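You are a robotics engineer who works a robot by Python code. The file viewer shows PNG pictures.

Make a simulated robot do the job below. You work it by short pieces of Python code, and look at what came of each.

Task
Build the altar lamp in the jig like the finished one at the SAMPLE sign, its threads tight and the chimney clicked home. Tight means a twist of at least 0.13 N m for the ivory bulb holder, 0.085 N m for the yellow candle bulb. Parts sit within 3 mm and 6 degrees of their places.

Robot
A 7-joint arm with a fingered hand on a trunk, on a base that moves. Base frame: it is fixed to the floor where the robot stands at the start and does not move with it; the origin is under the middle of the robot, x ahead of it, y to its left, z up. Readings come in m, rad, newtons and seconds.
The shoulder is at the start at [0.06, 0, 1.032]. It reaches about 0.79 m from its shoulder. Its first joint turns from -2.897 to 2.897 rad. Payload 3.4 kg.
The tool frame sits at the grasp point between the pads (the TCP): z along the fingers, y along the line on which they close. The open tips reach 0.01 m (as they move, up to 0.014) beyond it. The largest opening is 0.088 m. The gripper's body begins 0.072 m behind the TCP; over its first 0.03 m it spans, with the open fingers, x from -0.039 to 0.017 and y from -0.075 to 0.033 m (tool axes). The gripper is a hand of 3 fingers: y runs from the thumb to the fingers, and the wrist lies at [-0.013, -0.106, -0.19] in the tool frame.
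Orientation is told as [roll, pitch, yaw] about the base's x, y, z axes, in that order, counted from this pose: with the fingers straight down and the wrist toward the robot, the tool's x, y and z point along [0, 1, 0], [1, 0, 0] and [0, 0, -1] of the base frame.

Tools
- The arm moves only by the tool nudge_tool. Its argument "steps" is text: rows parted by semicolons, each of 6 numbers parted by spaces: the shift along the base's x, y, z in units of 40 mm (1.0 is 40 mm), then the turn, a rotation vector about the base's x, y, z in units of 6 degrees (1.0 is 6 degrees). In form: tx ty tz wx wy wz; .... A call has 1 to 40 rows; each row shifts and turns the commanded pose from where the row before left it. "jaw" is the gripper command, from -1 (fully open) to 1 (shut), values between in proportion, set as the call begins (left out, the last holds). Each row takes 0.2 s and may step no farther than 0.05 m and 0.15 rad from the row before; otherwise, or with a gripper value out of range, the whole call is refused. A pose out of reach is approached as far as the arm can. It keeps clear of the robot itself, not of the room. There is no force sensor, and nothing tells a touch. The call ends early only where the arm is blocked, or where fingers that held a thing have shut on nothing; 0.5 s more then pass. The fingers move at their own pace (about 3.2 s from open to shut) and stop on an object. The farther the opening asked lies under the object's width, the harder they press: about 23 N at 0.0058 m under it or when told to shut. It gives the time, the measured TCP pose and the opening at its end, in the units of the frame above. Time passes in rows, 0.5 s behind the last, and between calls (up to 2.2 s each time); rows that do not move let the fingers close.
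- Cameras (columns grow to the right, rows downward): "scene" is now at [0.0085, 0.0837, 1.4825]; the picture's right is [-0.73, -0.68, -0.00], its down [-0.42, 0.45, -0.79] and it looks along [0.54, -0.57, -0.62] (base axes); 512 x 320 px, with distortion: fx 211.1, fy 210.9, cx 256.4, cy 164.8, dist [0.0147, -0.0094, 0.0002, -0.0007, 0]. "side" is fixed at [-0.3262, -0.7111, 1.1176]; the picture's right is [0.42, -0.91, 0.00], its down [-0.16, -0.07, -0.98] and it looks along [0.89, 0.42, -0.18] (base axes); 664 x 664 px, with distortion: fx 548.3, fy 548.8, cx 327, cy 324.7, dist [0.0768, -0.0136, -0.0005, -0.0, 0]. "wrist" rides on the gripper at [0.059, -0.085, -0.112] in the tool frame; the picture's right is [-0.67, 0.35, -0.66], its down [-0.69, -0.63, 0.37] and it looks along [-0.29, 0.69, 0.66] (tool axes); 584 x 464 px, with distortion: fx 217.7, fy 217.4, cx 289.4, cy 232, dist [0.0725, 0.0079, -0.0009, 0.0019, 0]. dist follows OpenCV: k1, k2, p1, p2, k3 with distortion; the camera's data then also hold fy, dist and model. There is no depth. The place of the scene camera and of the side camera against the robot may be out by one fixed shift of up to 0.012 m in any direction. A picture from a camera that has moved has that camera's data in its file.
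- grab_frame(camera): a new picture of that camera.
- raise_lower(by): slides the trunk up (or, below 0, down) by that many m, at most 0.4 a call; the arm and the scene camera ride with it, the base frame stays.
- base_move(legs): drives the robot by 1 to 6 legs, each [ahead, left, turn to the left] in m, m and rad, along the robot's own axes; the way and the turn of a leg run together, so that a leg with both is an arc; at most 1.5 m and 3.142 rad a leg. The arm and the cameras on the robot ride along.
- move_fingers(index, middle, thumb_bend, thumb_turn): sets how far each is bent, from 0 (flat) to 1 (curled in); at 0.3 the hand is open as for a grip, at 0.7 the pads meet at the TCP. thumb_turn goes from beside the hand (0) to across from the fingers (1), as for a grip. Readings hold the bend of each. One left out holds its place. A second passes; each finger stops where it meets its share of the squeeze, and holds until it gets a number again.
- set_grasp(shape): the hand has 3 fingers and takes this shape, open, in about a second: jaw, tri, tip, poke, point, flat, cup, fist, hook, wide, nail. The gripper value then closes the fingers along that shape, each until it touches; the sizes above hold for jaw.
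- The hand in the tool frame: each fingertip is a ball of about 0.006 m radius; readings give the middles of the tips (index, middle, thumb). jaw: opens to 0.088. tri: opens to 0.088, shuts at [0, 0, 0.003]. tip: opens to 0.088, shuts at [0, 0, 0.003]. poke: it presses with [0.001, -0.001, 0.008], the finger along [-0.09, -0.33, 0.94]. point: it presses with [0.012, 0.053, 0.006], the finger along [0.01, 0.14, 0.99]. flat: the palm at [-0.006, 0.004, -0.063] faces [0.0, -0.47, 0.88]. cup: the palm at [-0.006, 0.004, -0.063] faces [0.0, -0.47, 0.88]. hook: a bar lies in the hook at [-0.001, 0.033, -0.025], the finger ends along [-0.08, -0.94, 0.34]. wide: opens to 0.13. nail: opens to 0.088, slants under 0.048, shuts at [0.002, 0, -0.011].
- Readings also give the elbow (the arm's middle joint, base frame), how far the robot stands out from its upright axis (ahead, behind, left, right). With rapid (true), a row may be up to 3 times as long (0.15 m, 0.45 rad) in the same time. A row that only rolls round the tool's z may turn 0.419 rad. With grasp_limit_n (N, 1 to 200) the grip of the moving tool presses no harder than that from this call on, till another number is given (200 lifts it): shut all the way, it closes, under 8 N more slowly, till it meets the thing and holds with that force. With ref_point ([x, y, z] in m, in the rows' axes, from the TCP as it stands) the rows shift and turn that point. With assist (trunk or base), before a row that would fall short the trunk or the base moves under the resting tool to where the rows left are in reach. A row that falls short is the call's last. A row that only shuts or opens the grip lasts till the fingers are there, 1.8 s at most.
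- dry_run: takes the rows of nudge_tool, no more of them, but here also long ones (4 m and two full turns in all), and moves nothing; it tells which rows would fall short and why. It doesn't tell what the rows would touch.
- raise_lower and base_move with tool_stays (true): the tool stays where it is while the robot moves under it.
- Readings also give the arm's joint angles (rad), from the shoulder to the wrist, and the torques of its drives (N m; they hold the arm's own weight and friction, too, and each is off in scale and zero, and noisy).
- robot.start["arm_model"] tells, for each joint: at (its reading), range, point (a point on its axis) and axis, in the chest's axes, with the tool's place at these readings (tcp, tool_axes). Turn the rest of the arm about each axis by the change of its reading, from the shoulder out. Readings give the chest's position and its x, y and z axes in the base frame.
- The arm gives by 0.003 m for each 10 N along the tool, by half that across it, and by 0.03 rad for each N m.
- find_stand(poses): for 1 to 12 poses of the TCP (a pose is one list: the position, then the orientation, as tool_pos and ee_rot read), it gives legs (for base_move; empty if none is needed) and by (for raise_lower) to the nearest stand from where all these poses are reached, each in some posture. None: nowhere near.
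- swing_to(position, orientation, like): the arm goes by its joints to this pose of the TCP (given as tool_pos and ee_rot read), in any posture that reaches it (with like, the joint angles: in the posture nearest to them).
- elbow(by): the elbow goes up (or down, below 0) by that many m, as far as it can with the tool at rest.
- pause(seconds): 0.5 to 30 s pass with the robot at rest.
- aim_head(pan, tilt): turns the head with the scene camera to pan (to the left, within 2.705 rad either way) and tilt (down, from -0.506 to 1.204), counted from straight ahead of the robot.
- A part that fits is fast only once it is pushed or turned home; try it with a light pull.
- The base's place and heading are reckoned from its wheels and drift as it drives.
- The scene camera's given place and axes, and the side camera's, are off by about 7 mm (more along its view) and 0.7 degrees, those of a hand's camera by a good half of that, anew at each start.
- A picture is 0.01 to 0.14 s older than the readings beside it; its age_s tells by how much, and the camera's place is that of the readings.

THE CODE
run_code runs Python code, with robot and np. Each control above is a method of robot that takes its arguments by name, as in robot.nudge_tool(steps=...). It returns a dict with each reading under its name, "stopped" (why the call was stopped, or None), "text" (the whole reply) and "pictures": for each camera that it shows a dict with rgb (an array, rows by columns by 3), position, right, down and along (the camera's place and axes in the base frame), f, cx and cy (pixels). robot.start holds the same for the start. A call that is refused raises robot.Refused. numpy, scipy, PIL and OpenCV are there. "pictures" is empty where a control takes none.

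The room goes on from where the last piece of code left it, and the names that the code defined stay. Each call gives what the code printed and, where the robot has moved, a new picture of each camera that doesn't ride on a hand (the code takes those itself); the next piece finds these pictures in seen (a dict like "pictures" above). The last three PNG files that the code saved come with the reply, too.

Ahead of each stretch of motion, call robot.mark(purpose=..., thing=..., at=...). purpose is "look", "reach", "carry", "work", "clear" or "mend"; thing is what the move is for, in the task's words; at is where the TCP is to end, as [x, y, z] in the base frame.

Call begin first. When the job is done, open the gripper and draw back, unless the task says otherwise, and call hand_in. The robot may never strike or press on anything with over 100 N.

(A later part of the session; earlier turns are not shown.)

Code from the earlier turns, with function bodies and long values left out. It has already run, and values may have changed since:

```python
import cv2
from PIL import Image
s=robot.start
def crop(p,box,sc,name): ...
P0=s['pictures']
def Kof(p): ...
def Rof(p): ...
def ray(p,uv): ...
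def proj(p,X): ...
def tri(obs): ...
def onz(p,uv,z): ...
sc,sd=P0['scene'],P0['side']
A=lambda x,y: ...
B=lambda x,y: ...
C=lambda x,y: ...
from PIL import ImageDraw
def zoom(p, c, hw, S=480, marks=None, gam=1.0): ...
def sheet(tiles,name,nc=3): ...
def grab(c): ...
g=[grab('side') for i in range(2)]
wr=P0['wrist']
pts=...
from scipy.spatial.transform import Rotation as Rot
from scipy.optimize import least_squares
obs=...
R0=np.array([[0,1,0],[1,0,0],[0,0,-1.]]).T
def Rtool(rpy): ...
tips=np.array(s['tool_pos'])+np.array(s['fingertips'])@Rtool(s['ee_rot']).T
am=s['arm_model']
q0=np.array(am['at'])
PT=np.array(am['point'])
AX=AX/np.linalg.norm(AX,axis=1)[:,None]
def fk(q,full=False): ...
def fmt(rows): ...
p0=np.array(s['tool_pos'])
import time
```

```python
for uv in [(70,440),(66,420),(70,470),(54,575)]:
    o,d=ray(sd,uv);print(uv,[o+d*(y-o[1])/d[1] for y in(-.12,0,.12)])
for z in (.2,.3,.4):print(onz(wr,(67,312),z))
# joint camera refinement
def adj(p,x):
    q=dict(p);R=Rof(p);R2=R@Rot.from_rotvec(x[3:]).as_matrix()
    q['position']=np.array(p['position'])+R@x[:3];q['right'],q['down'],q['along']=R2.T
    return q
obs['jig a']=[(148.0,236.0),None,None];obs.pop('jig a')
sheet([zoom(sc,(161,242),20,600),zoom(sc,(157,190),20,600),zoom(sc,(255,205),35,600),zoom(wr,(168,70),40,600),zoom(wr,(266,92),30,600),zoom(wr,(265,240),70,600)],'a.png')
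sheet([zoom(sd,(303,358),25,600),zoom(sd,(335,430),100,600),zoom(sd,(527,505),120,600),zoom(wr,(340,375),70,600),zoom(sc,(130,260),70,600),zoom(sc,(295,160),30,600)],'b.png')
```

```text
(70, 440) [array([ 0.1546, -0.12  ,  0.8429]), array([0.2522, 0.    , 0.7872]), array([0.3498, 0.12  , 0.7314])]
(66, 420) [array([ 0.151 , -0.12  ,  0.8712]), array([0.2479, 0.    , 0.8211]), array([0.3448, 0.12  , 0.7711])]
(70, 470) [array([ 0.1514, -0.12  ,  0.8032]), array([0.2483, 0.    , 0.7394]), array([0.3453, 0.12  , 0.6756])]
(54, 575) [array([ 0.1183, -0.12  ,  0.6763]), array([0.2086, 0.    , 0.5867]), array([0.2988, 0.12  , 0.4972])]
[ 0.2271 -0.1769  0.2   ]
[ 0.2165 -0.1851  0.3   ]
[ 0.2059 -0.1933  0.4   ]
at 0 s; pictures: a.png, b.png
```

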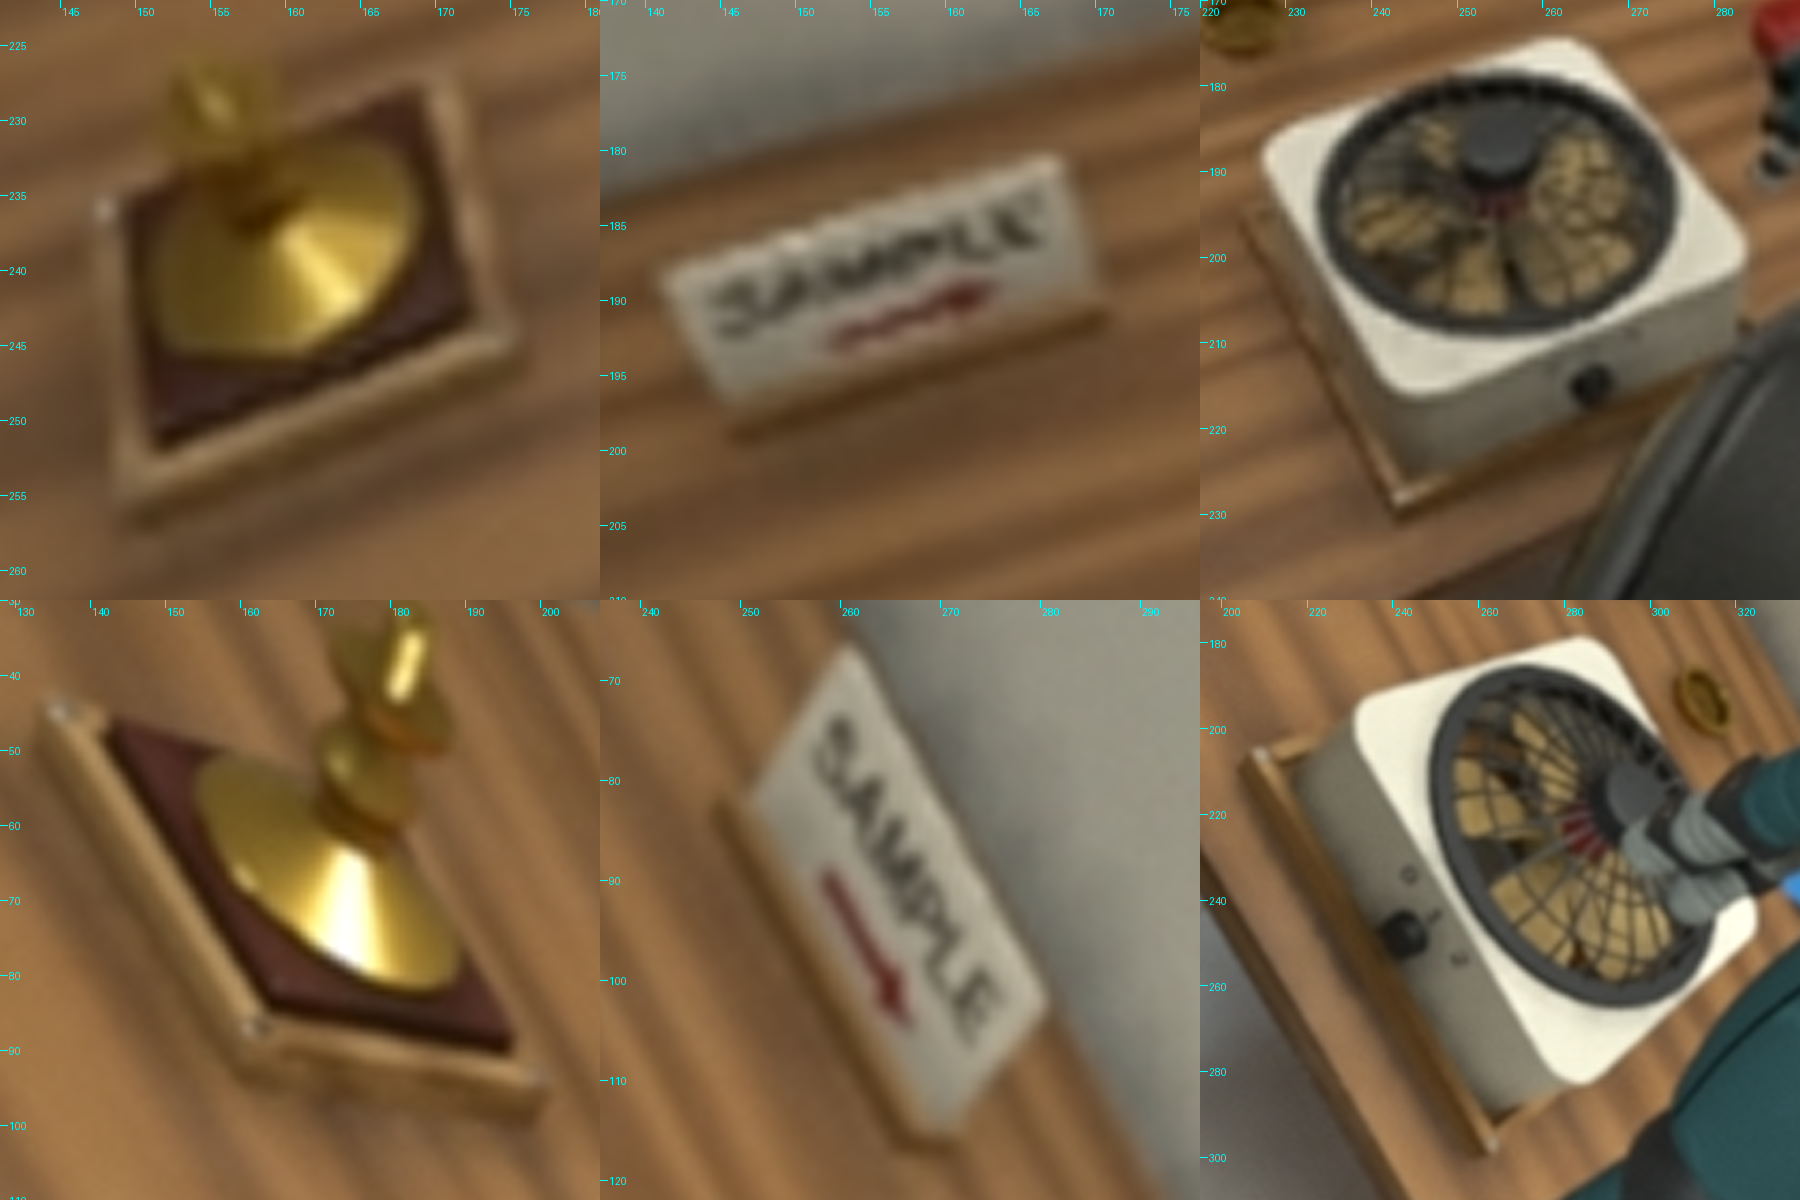

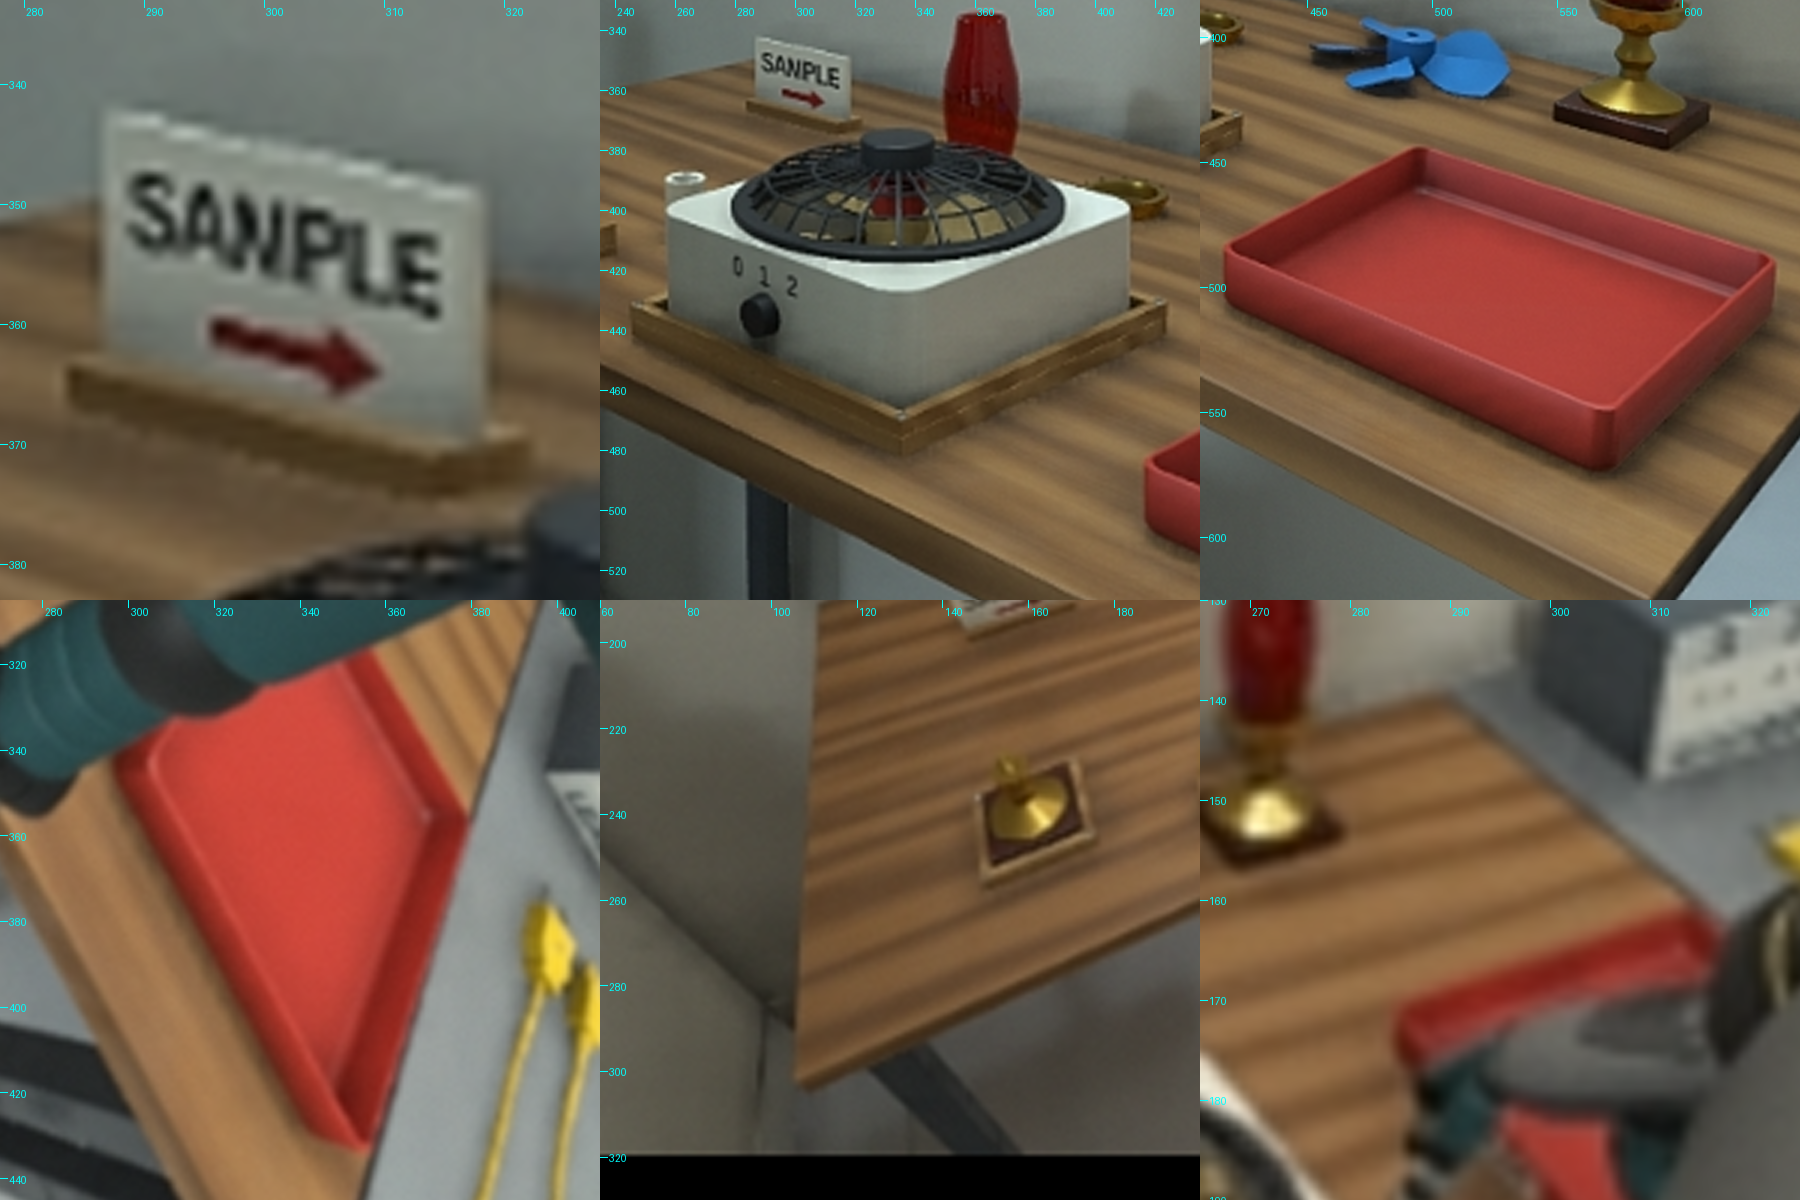

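```python
obs.update({
'jig a':[(149.9,253.6),(172.3,385.6),(136,44.7)],
'jig b':[(173.8,244.2),(194.3,392.6),(161.8,87)],
'jig c':[(170.3,227.3),None,(198.5,93.7)],
'sign tl':[(141.0,188.1),(286.8,342.1),(261.0,66.3)],
'sign tr':[(167.6,180.4),(318.3,348.8),(280.7,102.0)],
'arrow':[(163.9,188.8),(310,363.9),(267.2,105.2)],
'fan a':[(243.7,227.8),(246.6,430.6),(209,206.1)],
'fan b':[None,(335.6,467.5),(263.2,296.7)],
'fan c':[(227.8,195.0),None,None],
'fan knob':[(254.9,186.6),(334.2,376.2),(297,215.5)],
'fan 1':[None,(289.3,421.8),(249.6,243.8)],
'tray fr':[None,(569,548),(354.5,432.5)],
'tray br':[(313.5,160.5),(634.5,489.5),(378.5,356.5)],
'tray bl':[(284.7,171.3),(495,444.3),None],
'tab fl':[(105.6,302),(103.5,389.5),None],
});obs.pop('fan c')
tipobs={1:[(234,296.8),(244.8,298.6),(187.3,307.4)],2:[(299.6,227.8),(310.1,239.7),(247,353)],0:[None,(287,189.4),None]}
names=list(obs);cams=[sc,sd,wr]
X0=np.array([tri([(p,uv) for p,uv in zip(cams,obs[n]) if uv])[0] for n in names])
def res(x,pr=False):
    cs=[adj(c,x[6*i:6*i+6]) for i,c in enumerate(cams)];X=x[18:].reshape(-1,3);r=[]
    for n,Xi in zip(names,X):
        rr=[(proj(c,Xi)[0]-uv) for c,uv in zip(cs,obs[n]) if uv]
        if pr: print(n,Xi,np.round(np.concatenate(rr),1))
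        r+=[a/(1.2 if 'tray' in n else .4) for a in rr]
    for i,l in tipobs.items():
        for t,uv in zip(tips,l):
            if uv:
                r.append((proj(cs[i],t)[0]-uv)/(1.5 if i==2 else 1.));
                if pr: print(i,r[-1])
    for i,(a,b) in enumerate([(.007,.008),(.007,.008),(.003,.005)]):
        r+=[x[6*i:6*i+3]/a,x[6*i+3:6*i+6]/b]
    D=dict(zip(names,X))
    r.append(np.array([D['jig a'][2]-D['jig b'][2],D['jig c'][2]-D['jig b'][2],D['fan a'][2]-D['fan b'][2],D['sign tl'][2]-D['sign tr'][2],D['tray fr'][2]-D['tray br'][2],D['tray bl'][2]-D['tray br'][2]])/.0003)
    return np.concatenate(r)
sol=least_squares(res,np.r_[np.zeros(18),X0.ravel()],loss='soft_l1',x_scale=.005)
res(sol.x,True);print(sol.x[:18].reshape(3,6))
CX={'scene':sol.x[:6],'side':sol.x[6:12],'wrist':sol.x[12:18]}
sdA=adj(sd,CX['side'])
print([onz(sdA,(336,481),z) for z in (.765,.77,.775)])
```

```text
stud top [0.5783 0.002  0.8787] [-0.  -0.9 -0.1  0.1 -0.1  0. ]
bulb tip [ 0.4843 -0.1262  0.8526] [-0.3  0.1  0.1 -0.3 -0.1  0.3]
holder top [ 0.5369 -0.1767  0.8212] [ 0.1  0.1  0.   0.1  0.1 -0.1]
cup [ 0.7055 -0.4137  0.7938] [ 0.2 -0.3 -0.1  0.4  0.4 -0.3]
chim top [ 0.7376 -0.2975  0.8977] [-0.1 -0.1 -0.1  0.   0.   0.1]
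jig b [ 0.5285 -0.021   0.7964] [ 0.1 -0.1 -0.3  0.7  0.4 -0.2]
jig a [0.5555 0.0549 0.7964] [ 0.   0.6  0.5 -0.2 -0.1  0. ]
jig c [ 0.6024 -0.0492  0.7964] [ 0.2  0.2  0.2 -0.2]
sign tl [ 0.8444 -0.0578  0.8424] [ 0.   0.2  0.2 -0.2 -0.2 -0. ]
sign tr [ 0.8072 -0.1614  0.8424] [-0.3 -0.1 -0.1 -0.1 -0.   0.4]
arrow [ 0.8136 -0.1364  0.8016] [ 0.1  0.1  0.   0.1  0.1 -0.1]
fan a [ 0.3889 -0.236   0.8012] [-0.1  0.2  0.3 -0.1 -0.3  0. ]
fan b [ 0.322  -0.4212  0.8012] [-0.1  0.1  0.3 -0. ]
fan knob [ 0.4504 -0.3621  0.8897] [-0.7  0.1 -0.  -0.1  0.   0.3]
fan 1 [ 0.3601 -0.33    0.8396] [ 0.2 -0.1 -0.3  0. ]
tray fr [ 0.2362 -0.7093  0.8107] [-0.1  0.2  0.2 -0.1]
tray br [ 0.4033 -0.7752  0.8107] [ 0.7  1.   0.1 -0.2  0.1 -0.2]
tray bl [ 0.4718 -0.6073  0.8107] [ 0.1 -0.3 -0.1  0.1]
tab fl [0.5223 0.2139 0.7776] [-0.1 -0.3 -0.2  0.1]
1 [0.5317 0.5768]
1 [-0.39    0.1079]
1 [-0.5538 -0.5056]
2 [-0.0018  0.0485]
2 [-0.0944 -0.0299]
2 [ 0.1036 -0.6044]
0 [ 2.5037 -1.2437]
[[-0.0074 -0.0086 -0.0014  0.0036  0.0001  0.01  ]
 [-0.0008 -0.008   0.0075 -0.0004  0.0015  0.0043]
 [-0.0007 -0.0028  0.0006  0.0023  0.0012 -0.0032]]
[array([ 0.354 , -0.4078,  0.765 ]), array([ 0.3447, -0.4119,  0.77  ]), array([ 0.3353, -0.4161,  0.775 ])]
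at 0 s; pictures: none, as the robot has not moved
```

```python
sh=np.array([.11,-.14,0])
W=[([.7055,-.414,.795],-25),([.578,.002,.89],20),([.537,-.177,.81],60),([.578,.002,.90],140),([.578,.002,.90],0),([.578,.002,.90],-110),([.484,-.126,.83],0),([.738,-.2975,.87],-15),([.578,.002,1.09],20)]
rows=[];p=p0;y=0
for t,yy in W:
    t=np.array(t)-sh;rows.append(list(t-p)+[0,0,np.radians(yy-y)]);p=t;y=yy
r=robot.dry_run(steps=fmt(rows));print(r['text'])
LOG=[];VIEWS={}
def show(r,keys=('time_s','stopped','tool_pos','ee_rot','opening','fingertips','joint angles','joint torques')):
    print({k:r.get(k) for k in keys})
def snap(n):
    d={}
    for c in('wrist','side','scene'):
        r=robot.grab_frame(camera=c);d[c]=r['pictures'][c]
        ims=[d[c]['rgb'].astype(float)]+[grab(c)['rgb'].astype(float) for i in range(2 if c!='scene' else 0)]
        d[c]['rgb']=np.round(np.mean(ims,0)).astype(np.uint8)
    d['r']=last;VIEWS[n]=d;return d
if 'would fall short' not in r['text']:
    robot.mark(purpose='reach',thing='brass chimney cup',at=[.7055,-.414,.797])
    last=robot.base_move(legs=[[.11,-.14,0]]);print(last['text'])
    v=snap('stand');crop(v['wrist'],(0,0,584,464),2,'a.png')
```

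```text
would fall short: row 7 (row 7: joint 4 at its end (1 is at the shoulder); short by 0.03 m and 0.332 rad; another posture of the arm reaches the last pose; with assist the robot looks for a place from which the rows are in reach)
fingertips at the last pose, as now bent (base frame): [[0.512, 0.162, 1.088], [0.518, 0.149, 1.087], [0.421, 0.124, 1.089]]
at 0 s; pictures: scene, side
```

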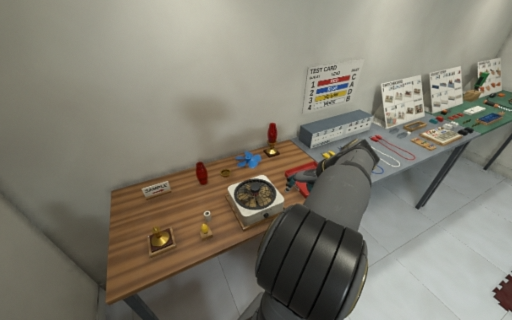

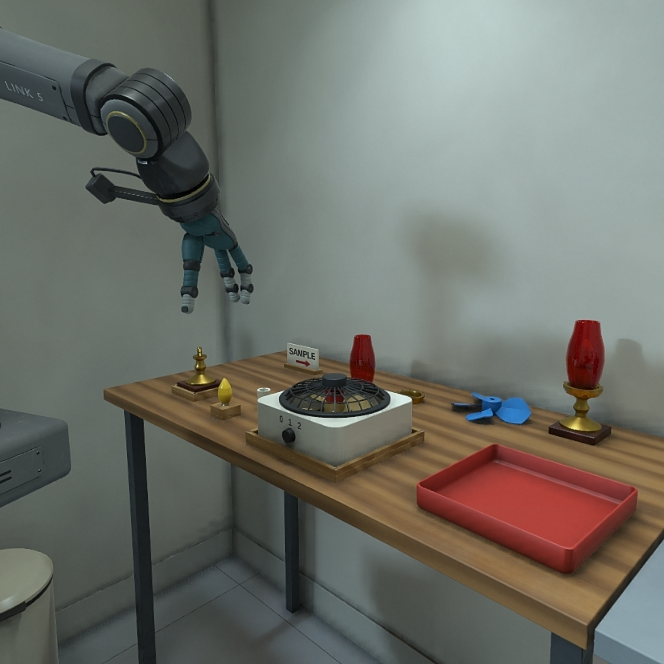

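```python
W[6]=([.578,.002,.95],70);W.insert(7,([.484,-.126,.83],90))
rows=[];p=p0;y=0
for t,yy in W:
    t=np.array(t)-sh;rows.append(list(t-p)+[0,0,np.radians(yy-y)]);p=t;y=yy
r=robot.dry_run(steps=fmt(rows));print(r['text'])
if 'would fall short' not in r['text']:
    robot.mark(purpose='reach',thing='brass chimney cup',at=[.7055,-.414,.797])
    last=robot.base_move(legs=[[.11,-.14,0]]);print(last['text'])
    v=snap('stand');crop(v['wrist'],(0,0,584,464),2,'a.png')
```

```text
every row is in reach
fingertips at the last pose, as now bent (base frame): [[0.512, 0.162, 1.088], [0.518, 0.149, 1.087], [0.421, 0.124, 1.089]]
time_s: 1.8
tool_pos: [0.3231, -0.4578, 1.0361]
ee_rot: [-0.001, -0.002, 0.0]
opening: 0.088
shape: jaw
bend: [0.3, 0.3, 0.3, 0.97]
fingertips: [[0.0051, 0.0497, 0.0017], [-0.0094, 0.0501, 0.0027], [0.0, -0.0496, 0.0003]]
joint angles: [0.41, -0.066, -0.991, 1.932, 0.63, 1.201, -1.625]
joint torques: [-0.19, -3.04, 0.16, -4.89, 0.44, 0.08, 0.07]
elbow: [0.1638, -0.1707, 1.2947]
trunk travel left (down, up): [-0.505, 0.085]
robot x, y, heading: [0.1112, -0.1414, 0.003]
stands out: [0.275, 0.258, 0.26, 0.364]
chest position: [0.1116, -0.1433, 1.0314]
chest axes: [[1.0, 0.0005, 0.0007], [-0.0005, 1.0, 0.0], [-0.0007, 0.0, 1.0]]
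head pan, tilt: [-0.819, 0.667]
at 2 s; pictures: scene, side, a.png
```

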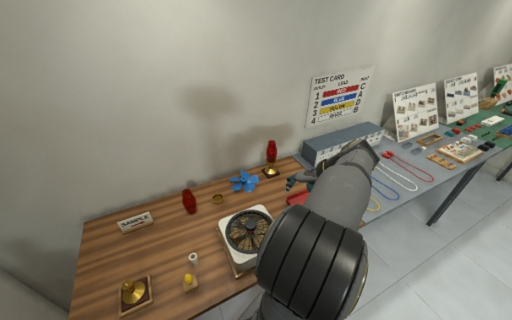

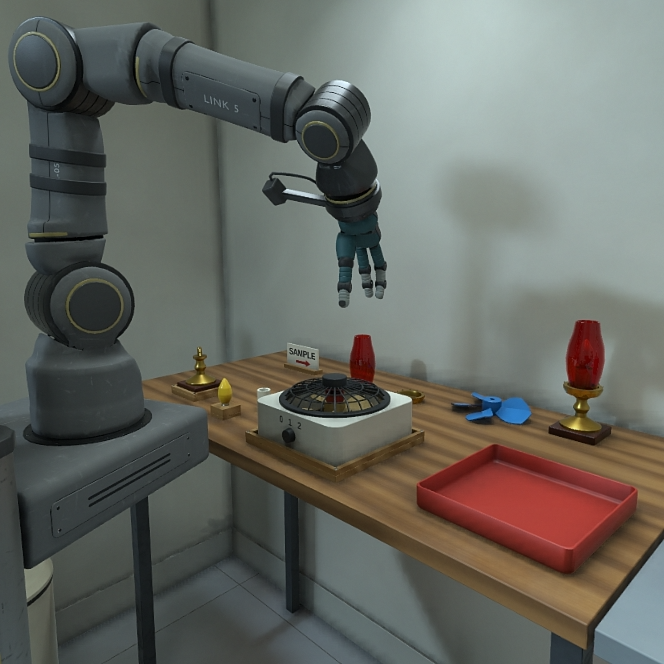

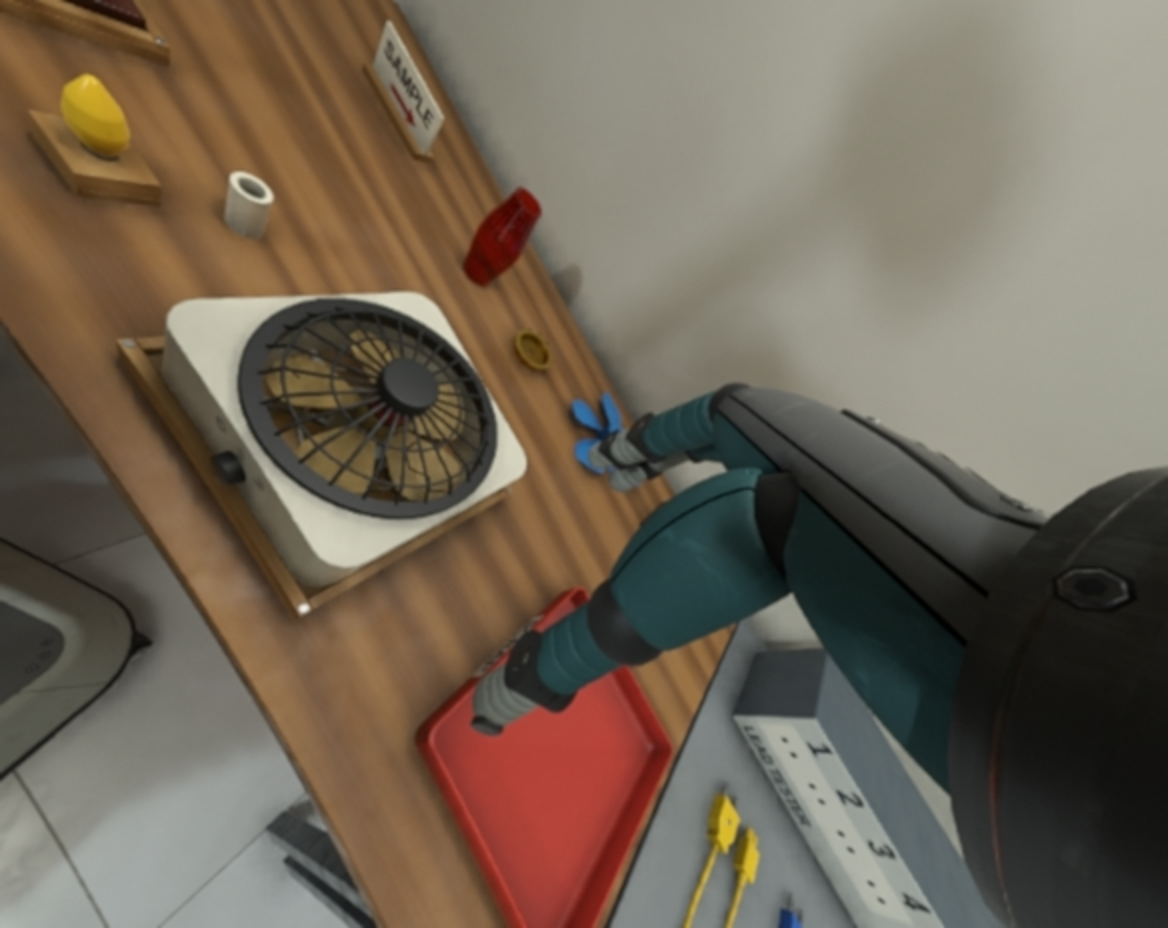

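```python
from scipy.special import comb
cmd={'p':np.array(last['tool_pos'],float),'R':Rot.from_euler('xyz',last['ee_rot'])}
def J(op): return float(np.clip(1-op/.044,-1,1))
def plan(tgt,yaw=None,via=(),v=.16,w=35,dyaw=None,tilt=(0,0),nmin=1,ease=True):
    """Bezier path from the commanded pose to tgt; yaw in deg (absolute, unwrapped)"""
    P=np.array([cmd['p']]+[np.array(a,float) for a in via]+[np.array(tgt,float)]);n=len(P)-1
    u=np.linspace(0,1,400);Cv=sum(comb(n,i)*((1-u)**(n-i)*u**i)[:,None]*P[i] for i in range(n+1))
    sl=np.r_[0,np.cumsum(np.linalg.norm(np.diff(Cv,axis=0),axis=1))];L=sl[-1]
    y0=cmd['yaw'];y1=y0 if yaw is None else yaw
    t0=np.array(cmd['tilt'],float);t1=np.array(tilt,float)
    N=int(max(np.ceil(L/(v*.2)),np.ceil(abs(y1-y0)/(w*.2)),np.ceil(np.abs(t1-t0).max()/3),nmin))
    wt=np.ones(N) if (N<3 or not ease) else np.r_[.35,.7,np.ones(N-2),.65,.3]
    f=np.cumsum(wt)/wt.sum();out=[]
    for a in f:
        p=np.array([np.interp(a*L,sl,Cv[:,k]) for k in range(3)]) if L>1e-9 else P[-1]
        out.append((p,y0+(y1-y0)*a,t0+(t1-t0)*a))
    return out
def torows(path):
    rows=[];p=cmd['p'];R=cmd['R']
    for q,y,t in path:
        R2=Rot.from_euler('xyz',[t[0],t[1],y],degrees=True)
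        rows.append(list(q-p)+list((R2*R.inv()).as_rotvec()));p=q;R=R2
    return rows,R
def run(path,quiet=False,**kw):
    global last
    rows,R=torows(path)
    last=robot.nudge_tool(steps=fmt(rows),**kw)
    cmd.update(p=path[-1][0].copy(),R=R,yaw=path[-1][1],tilt=path[-1][2].copy())
    LOG.append((dict(cmd),{k:v for k,v in last.items() if k!='pictures'}))
    e=np.array(last['tool_pos'])-cmd['p'];er=(Rot.from_euler('xyz',last['ee_rot'])*R.inv()).as_rotvec()
    if not quiet or last['stopped']:
        print('t',last['time_s'],'stop',last['stopped'],'pos',last['tool_pos'],'yaw %.1f'%cmd['yaw'],'err mm',np.round(e*1e3,1),'mrad',np.round(er*1e3,0),'open',last['opening'],'tq',last['joint torques'])
    return last
def go(tgt,yaw=None,via=(),v=.16,w=35,tilt=(0,0),nmin=1,ease=True,**kw): return run(plan(tgt,yaw,via,v,w,tilt=tilt,nmin=nmin,ease=ease),**kw)
cmd['yaw']=np.degrees(last['ee_rot'][2]);cmd['tilt']=np.degrees(last['ee_rot'][:2])
pa=plan([.703,-.416,.86],-25,via=[[.66,-.43,1.03]],v=.2)
print(robot.dry_run(steps=fmt(torows(pa)[0]))['text'])
run(pa,jaw=J(.076));print(last['text'])
v=snap('cup_pre');crop(v['wrist'],(0,0,584,464),2,'a.png')
w=adj(v['wrist'],CX['wrist'])
def circ(c,r,n=24,R=np.eye(3)): a=np.linspace(0,2*np.pi,n,endpoint=False);return np.array(c)+r*np.stack([np.cos(a),np.sin(a),0*a],1)@R.T
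c=[.7055,-.4137,.794]
zoom(w,proj(w,c)[0],50,900,proj(w,circ(c,.027)),gam=.8).save('b.png')
```

```text
every row is in reach
fingertips at the last pose, as now bent (base frame): [[0.751, -0.431, 0.859], [0.746, -0.444, 0.858], [0.659, -0.394, 0.86]]
t 5.2 stop None pos [0.7048, -0.4141, 0.8602] yaw -25.0 err mm [1.8 1.9 0.2] mrad [2. 4. 0.] open 0.0769 tq [-0.62, -12.17, -3.18, -4.72, 0.08, -0.27, 0.1]
time_s: 5.2
tool_pos: [0.7048, -0.4141, 0.8602]
ee_rot: [0.0, 0.004, -0.436]
opening: 0.0769
shape: jaw
bend: [0.35, 0.35, 0.35, 0.98]
fingertips: [[0.0055, 0.0444, 0.0035], [-0.009, 0.0437, 0.0031], [0.0, -0.0456, 0.0031]]
joint angles: [0.12, 0.897, -0.602, 1.325, 0.97, 0.511, -0.682]
joint torques: [-0.62, -12.17, -3.18, -4.72, 0.08, -0.27, 0.1]
elbow: [0.3903, -0.1883, 1.1727]
joints allow a turn about the tool's z of: [1.396, -1.047]
trunk travel left (down, up): [-0.505, 0.085]
robot x, y, heading: [0.1111, -0.1413, 0.003]
stands out: [0.648, 0.258, 0.26, 0.314]
chest position: [0.1122, -0.1426, 1.031]
chest axes: [[1.0, 0.0005, 0.0], [-0.0005, 1.0, -0.0002], [0.0, 0.0002, 1.0]]
head pan, tilt: [-0.819, 0.667]
at 5 s; pictures: scene, side, a.png, b.png
```

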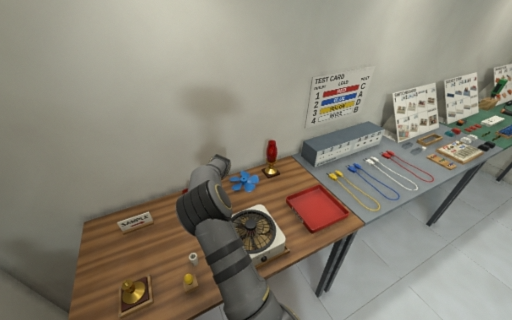

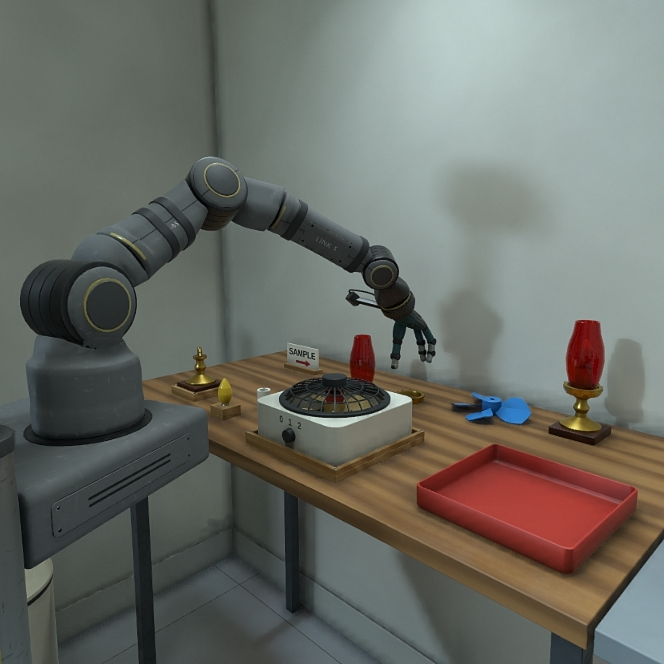

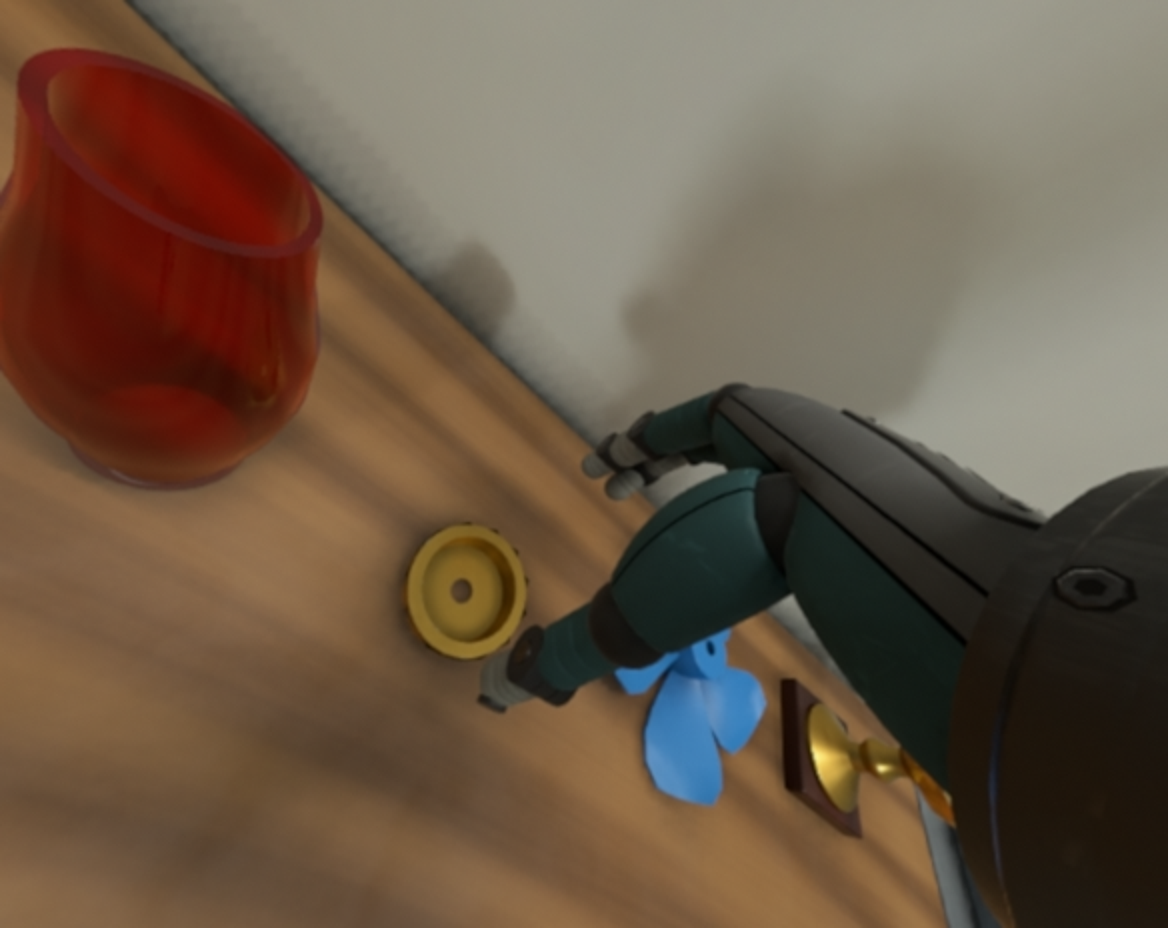

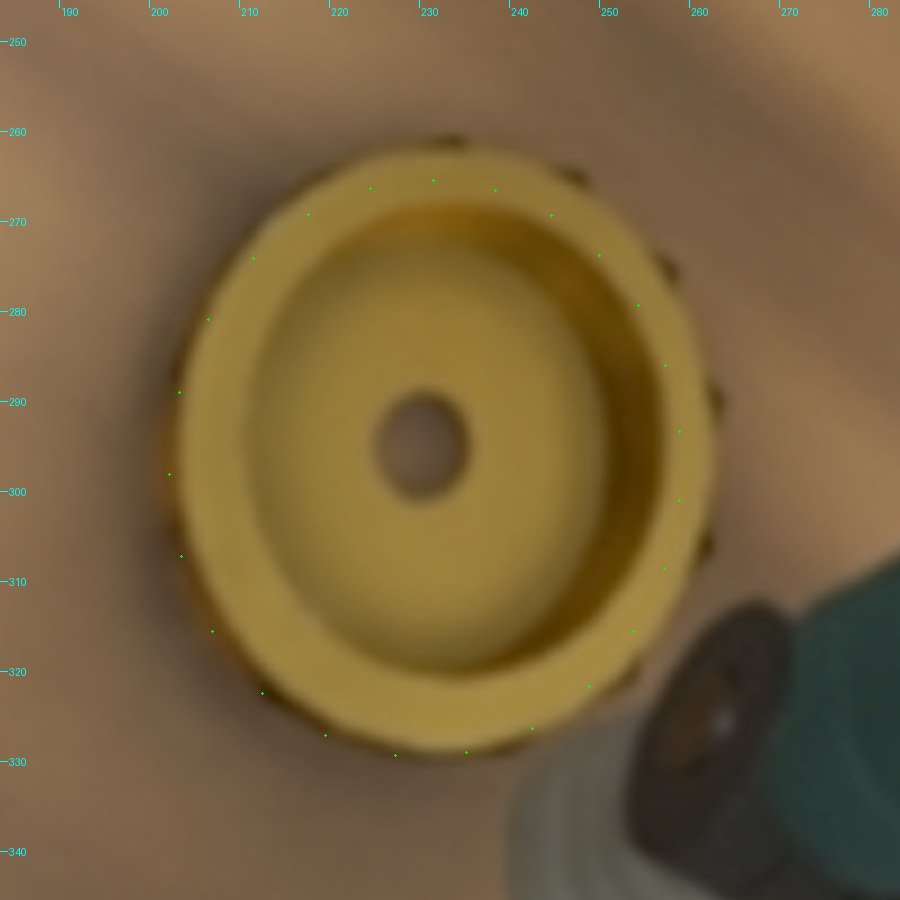

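```python
from scipy.ndimage import map_coordinates,gaussian_filter1d
def edges(p,pts,rad=2.5,closed=True,fn=None):
    """snap an outline (N x 2) to the strongest colour step along its normal"""
    rgb=p['rgb'].astype(float);pts=np.array(pts,float)
    if fn is not None: rgb=fn(rgb)[...,None]
    t=(np.roll(pts,-1,0)-np.roll(pts,1,0)) if closed else np.gradient(pts,axis=0)
    t/=np.linalg.norm(t,axis=1)[:,None];n=np.stack([t[:,1],-t[:,0]],1)
    ss=np.arange(-rad-1.5,rad+1.51,.1);out=[];st=[]
    for q,m,tt in zip(pts,n,t):
        pr=0
        for o in(-.7,0,.7):
            xy=q+ss[:,None]*m+o*tt
            pr=pr+np.stack([map_coordinates(rgb[...,k],[xy[:,1],xy[:,0]],order=1,mode='nearest') for k in range(rgb.shape[2])],1)/3
        g=np.linalg.norm(gaussian_filter1d(pr,5,axis=0,order=1,mode='nearest'),axis=1)*10
        g[np.abs(ss)>rad]=0;i=g.argmax();out.append(q+ss[i]*m);st.append(g[i] if abs(ss[i])<rad-.15 else 0)
    return np.array(out),np.array(st)
def bp(p,uv,z):
    uv=np.array(uv,float).reshape(-1,1,2)
    n=cv2.undistortPointsIter(uv,Kof(p),np.array(p['dist'],float),None,None,(3,50,1e-10))[:,0]
    d=np.c_[n,np.ones(len(n))]@Rof(p).T;o=np.array(p['position'])
    return o+d*((z-o[2])/d[:,2])[:,None]
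def fitc(p,uv,z):
    X=bp(p,uv,z)[:,:2]
    a=np.linalg.lstsq(np.c_[2*X,np.ones(len(X))],(X**2).sum(1),rcond=None)[0];x0=[a[0],a[1],np.sqrt(a[2]+a[0]**2+a[1]**2)]
    so=least_squares(lambda x:(np.linalg.norm(X-x[:2],axis=1)-x[2])*1e3,x0,loss='soft_l1',f_scale=.2)
    return np.r_[so.x[:2],z],so.x[2],np.median(np.abs(so.fun))
def findc(p,rough,z,rad=2.5,n=48,thr=4,keep=None):
    c,r,_=fitc(p,rough,z)
    for rr in(rad,min(rad,1.5)):
        e,st=edges(p,proj(p,circ(c,r,n)),rr);ok=st>thr
        if keep: ok&=np.array([keep(*a) for a in e])
        e=e[ok];c,r,m=fitc(p,e,z)
    print('circle',c,'r %.4f'%r,'res mm %.2f'%m,len(e));return e
Z=lambda x,y:(233.3+(x-450)/9,295.4+(y-450)/9)
E={}
E['cupO']=findc(w,[Z(440,147),Z(180,440),Z(440,752),Z(712,460)],.796)
E['cupI']=findc(w,[Z(440,202),Z(245,440),Z(450,680),Z(666,450)],.796)
E['cupH']=findc(w,[Z(425,390),Z(375,445),Z(425,502),Z(472,445)],.787,n=24)
E['chimO']=findc(w,np.array([(20,80),(80,49),(200,87),(322,215),(270,257),(150,222),(45,140)])/2-.25,.8977,rad=3)
ws=adj(VIEWS['stand']['wrist'],CX['wrist'])
sheet([zoom(w,(233,295),40,600,np.r_[E['cupO'],E['cupI'],E['cupH']]),zoom(w,(85,85),85,600,E['chimO']),zoom(w,(395,370),60,600),zoom(ws,(265,175),15,600),zoom(ws,(124,100),20,600),zoom(ws,(252,118),30,600)],'a.png')
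def tipsW(r): return np.array(r['tool_pos'])+np.array(r['fingertips'])@Rtool(r['ee_rot']).T
s1=adj(VIEWS['stand']['side'],CX['side']);s2=adj(v['side'],CX['side'])
sheet([zoom(ws,(50,58),40,600),zoom(ws,(203,43),40,600),zoom(ws,(66,172),10,600),zoom(ws,(151,303),10,600),zoom(s1,(360,290),30,600,proj(s1,tipsW(VIEWS['stand']['r']))),zoom(s2,(412,360),30,600,proj(s2,tipsW(last)))],'b.png')
```

```text
circle [ 0.7074 -0.4146  0.796 ] r 0.0282 res mm 0.10 48
circle [ 0.7075 -0.4145  0.796 ] r 0.0226 res mm 0.04 48
circle [ 0.7073 -0.4142  0.787 ] r 0.0053 res mm 0.07 24
circle [ 0.7401 -0.3012  0.8977] r 0.0173 res mm 0.04 47
at 5 s; pictures: a.png, b.png
```

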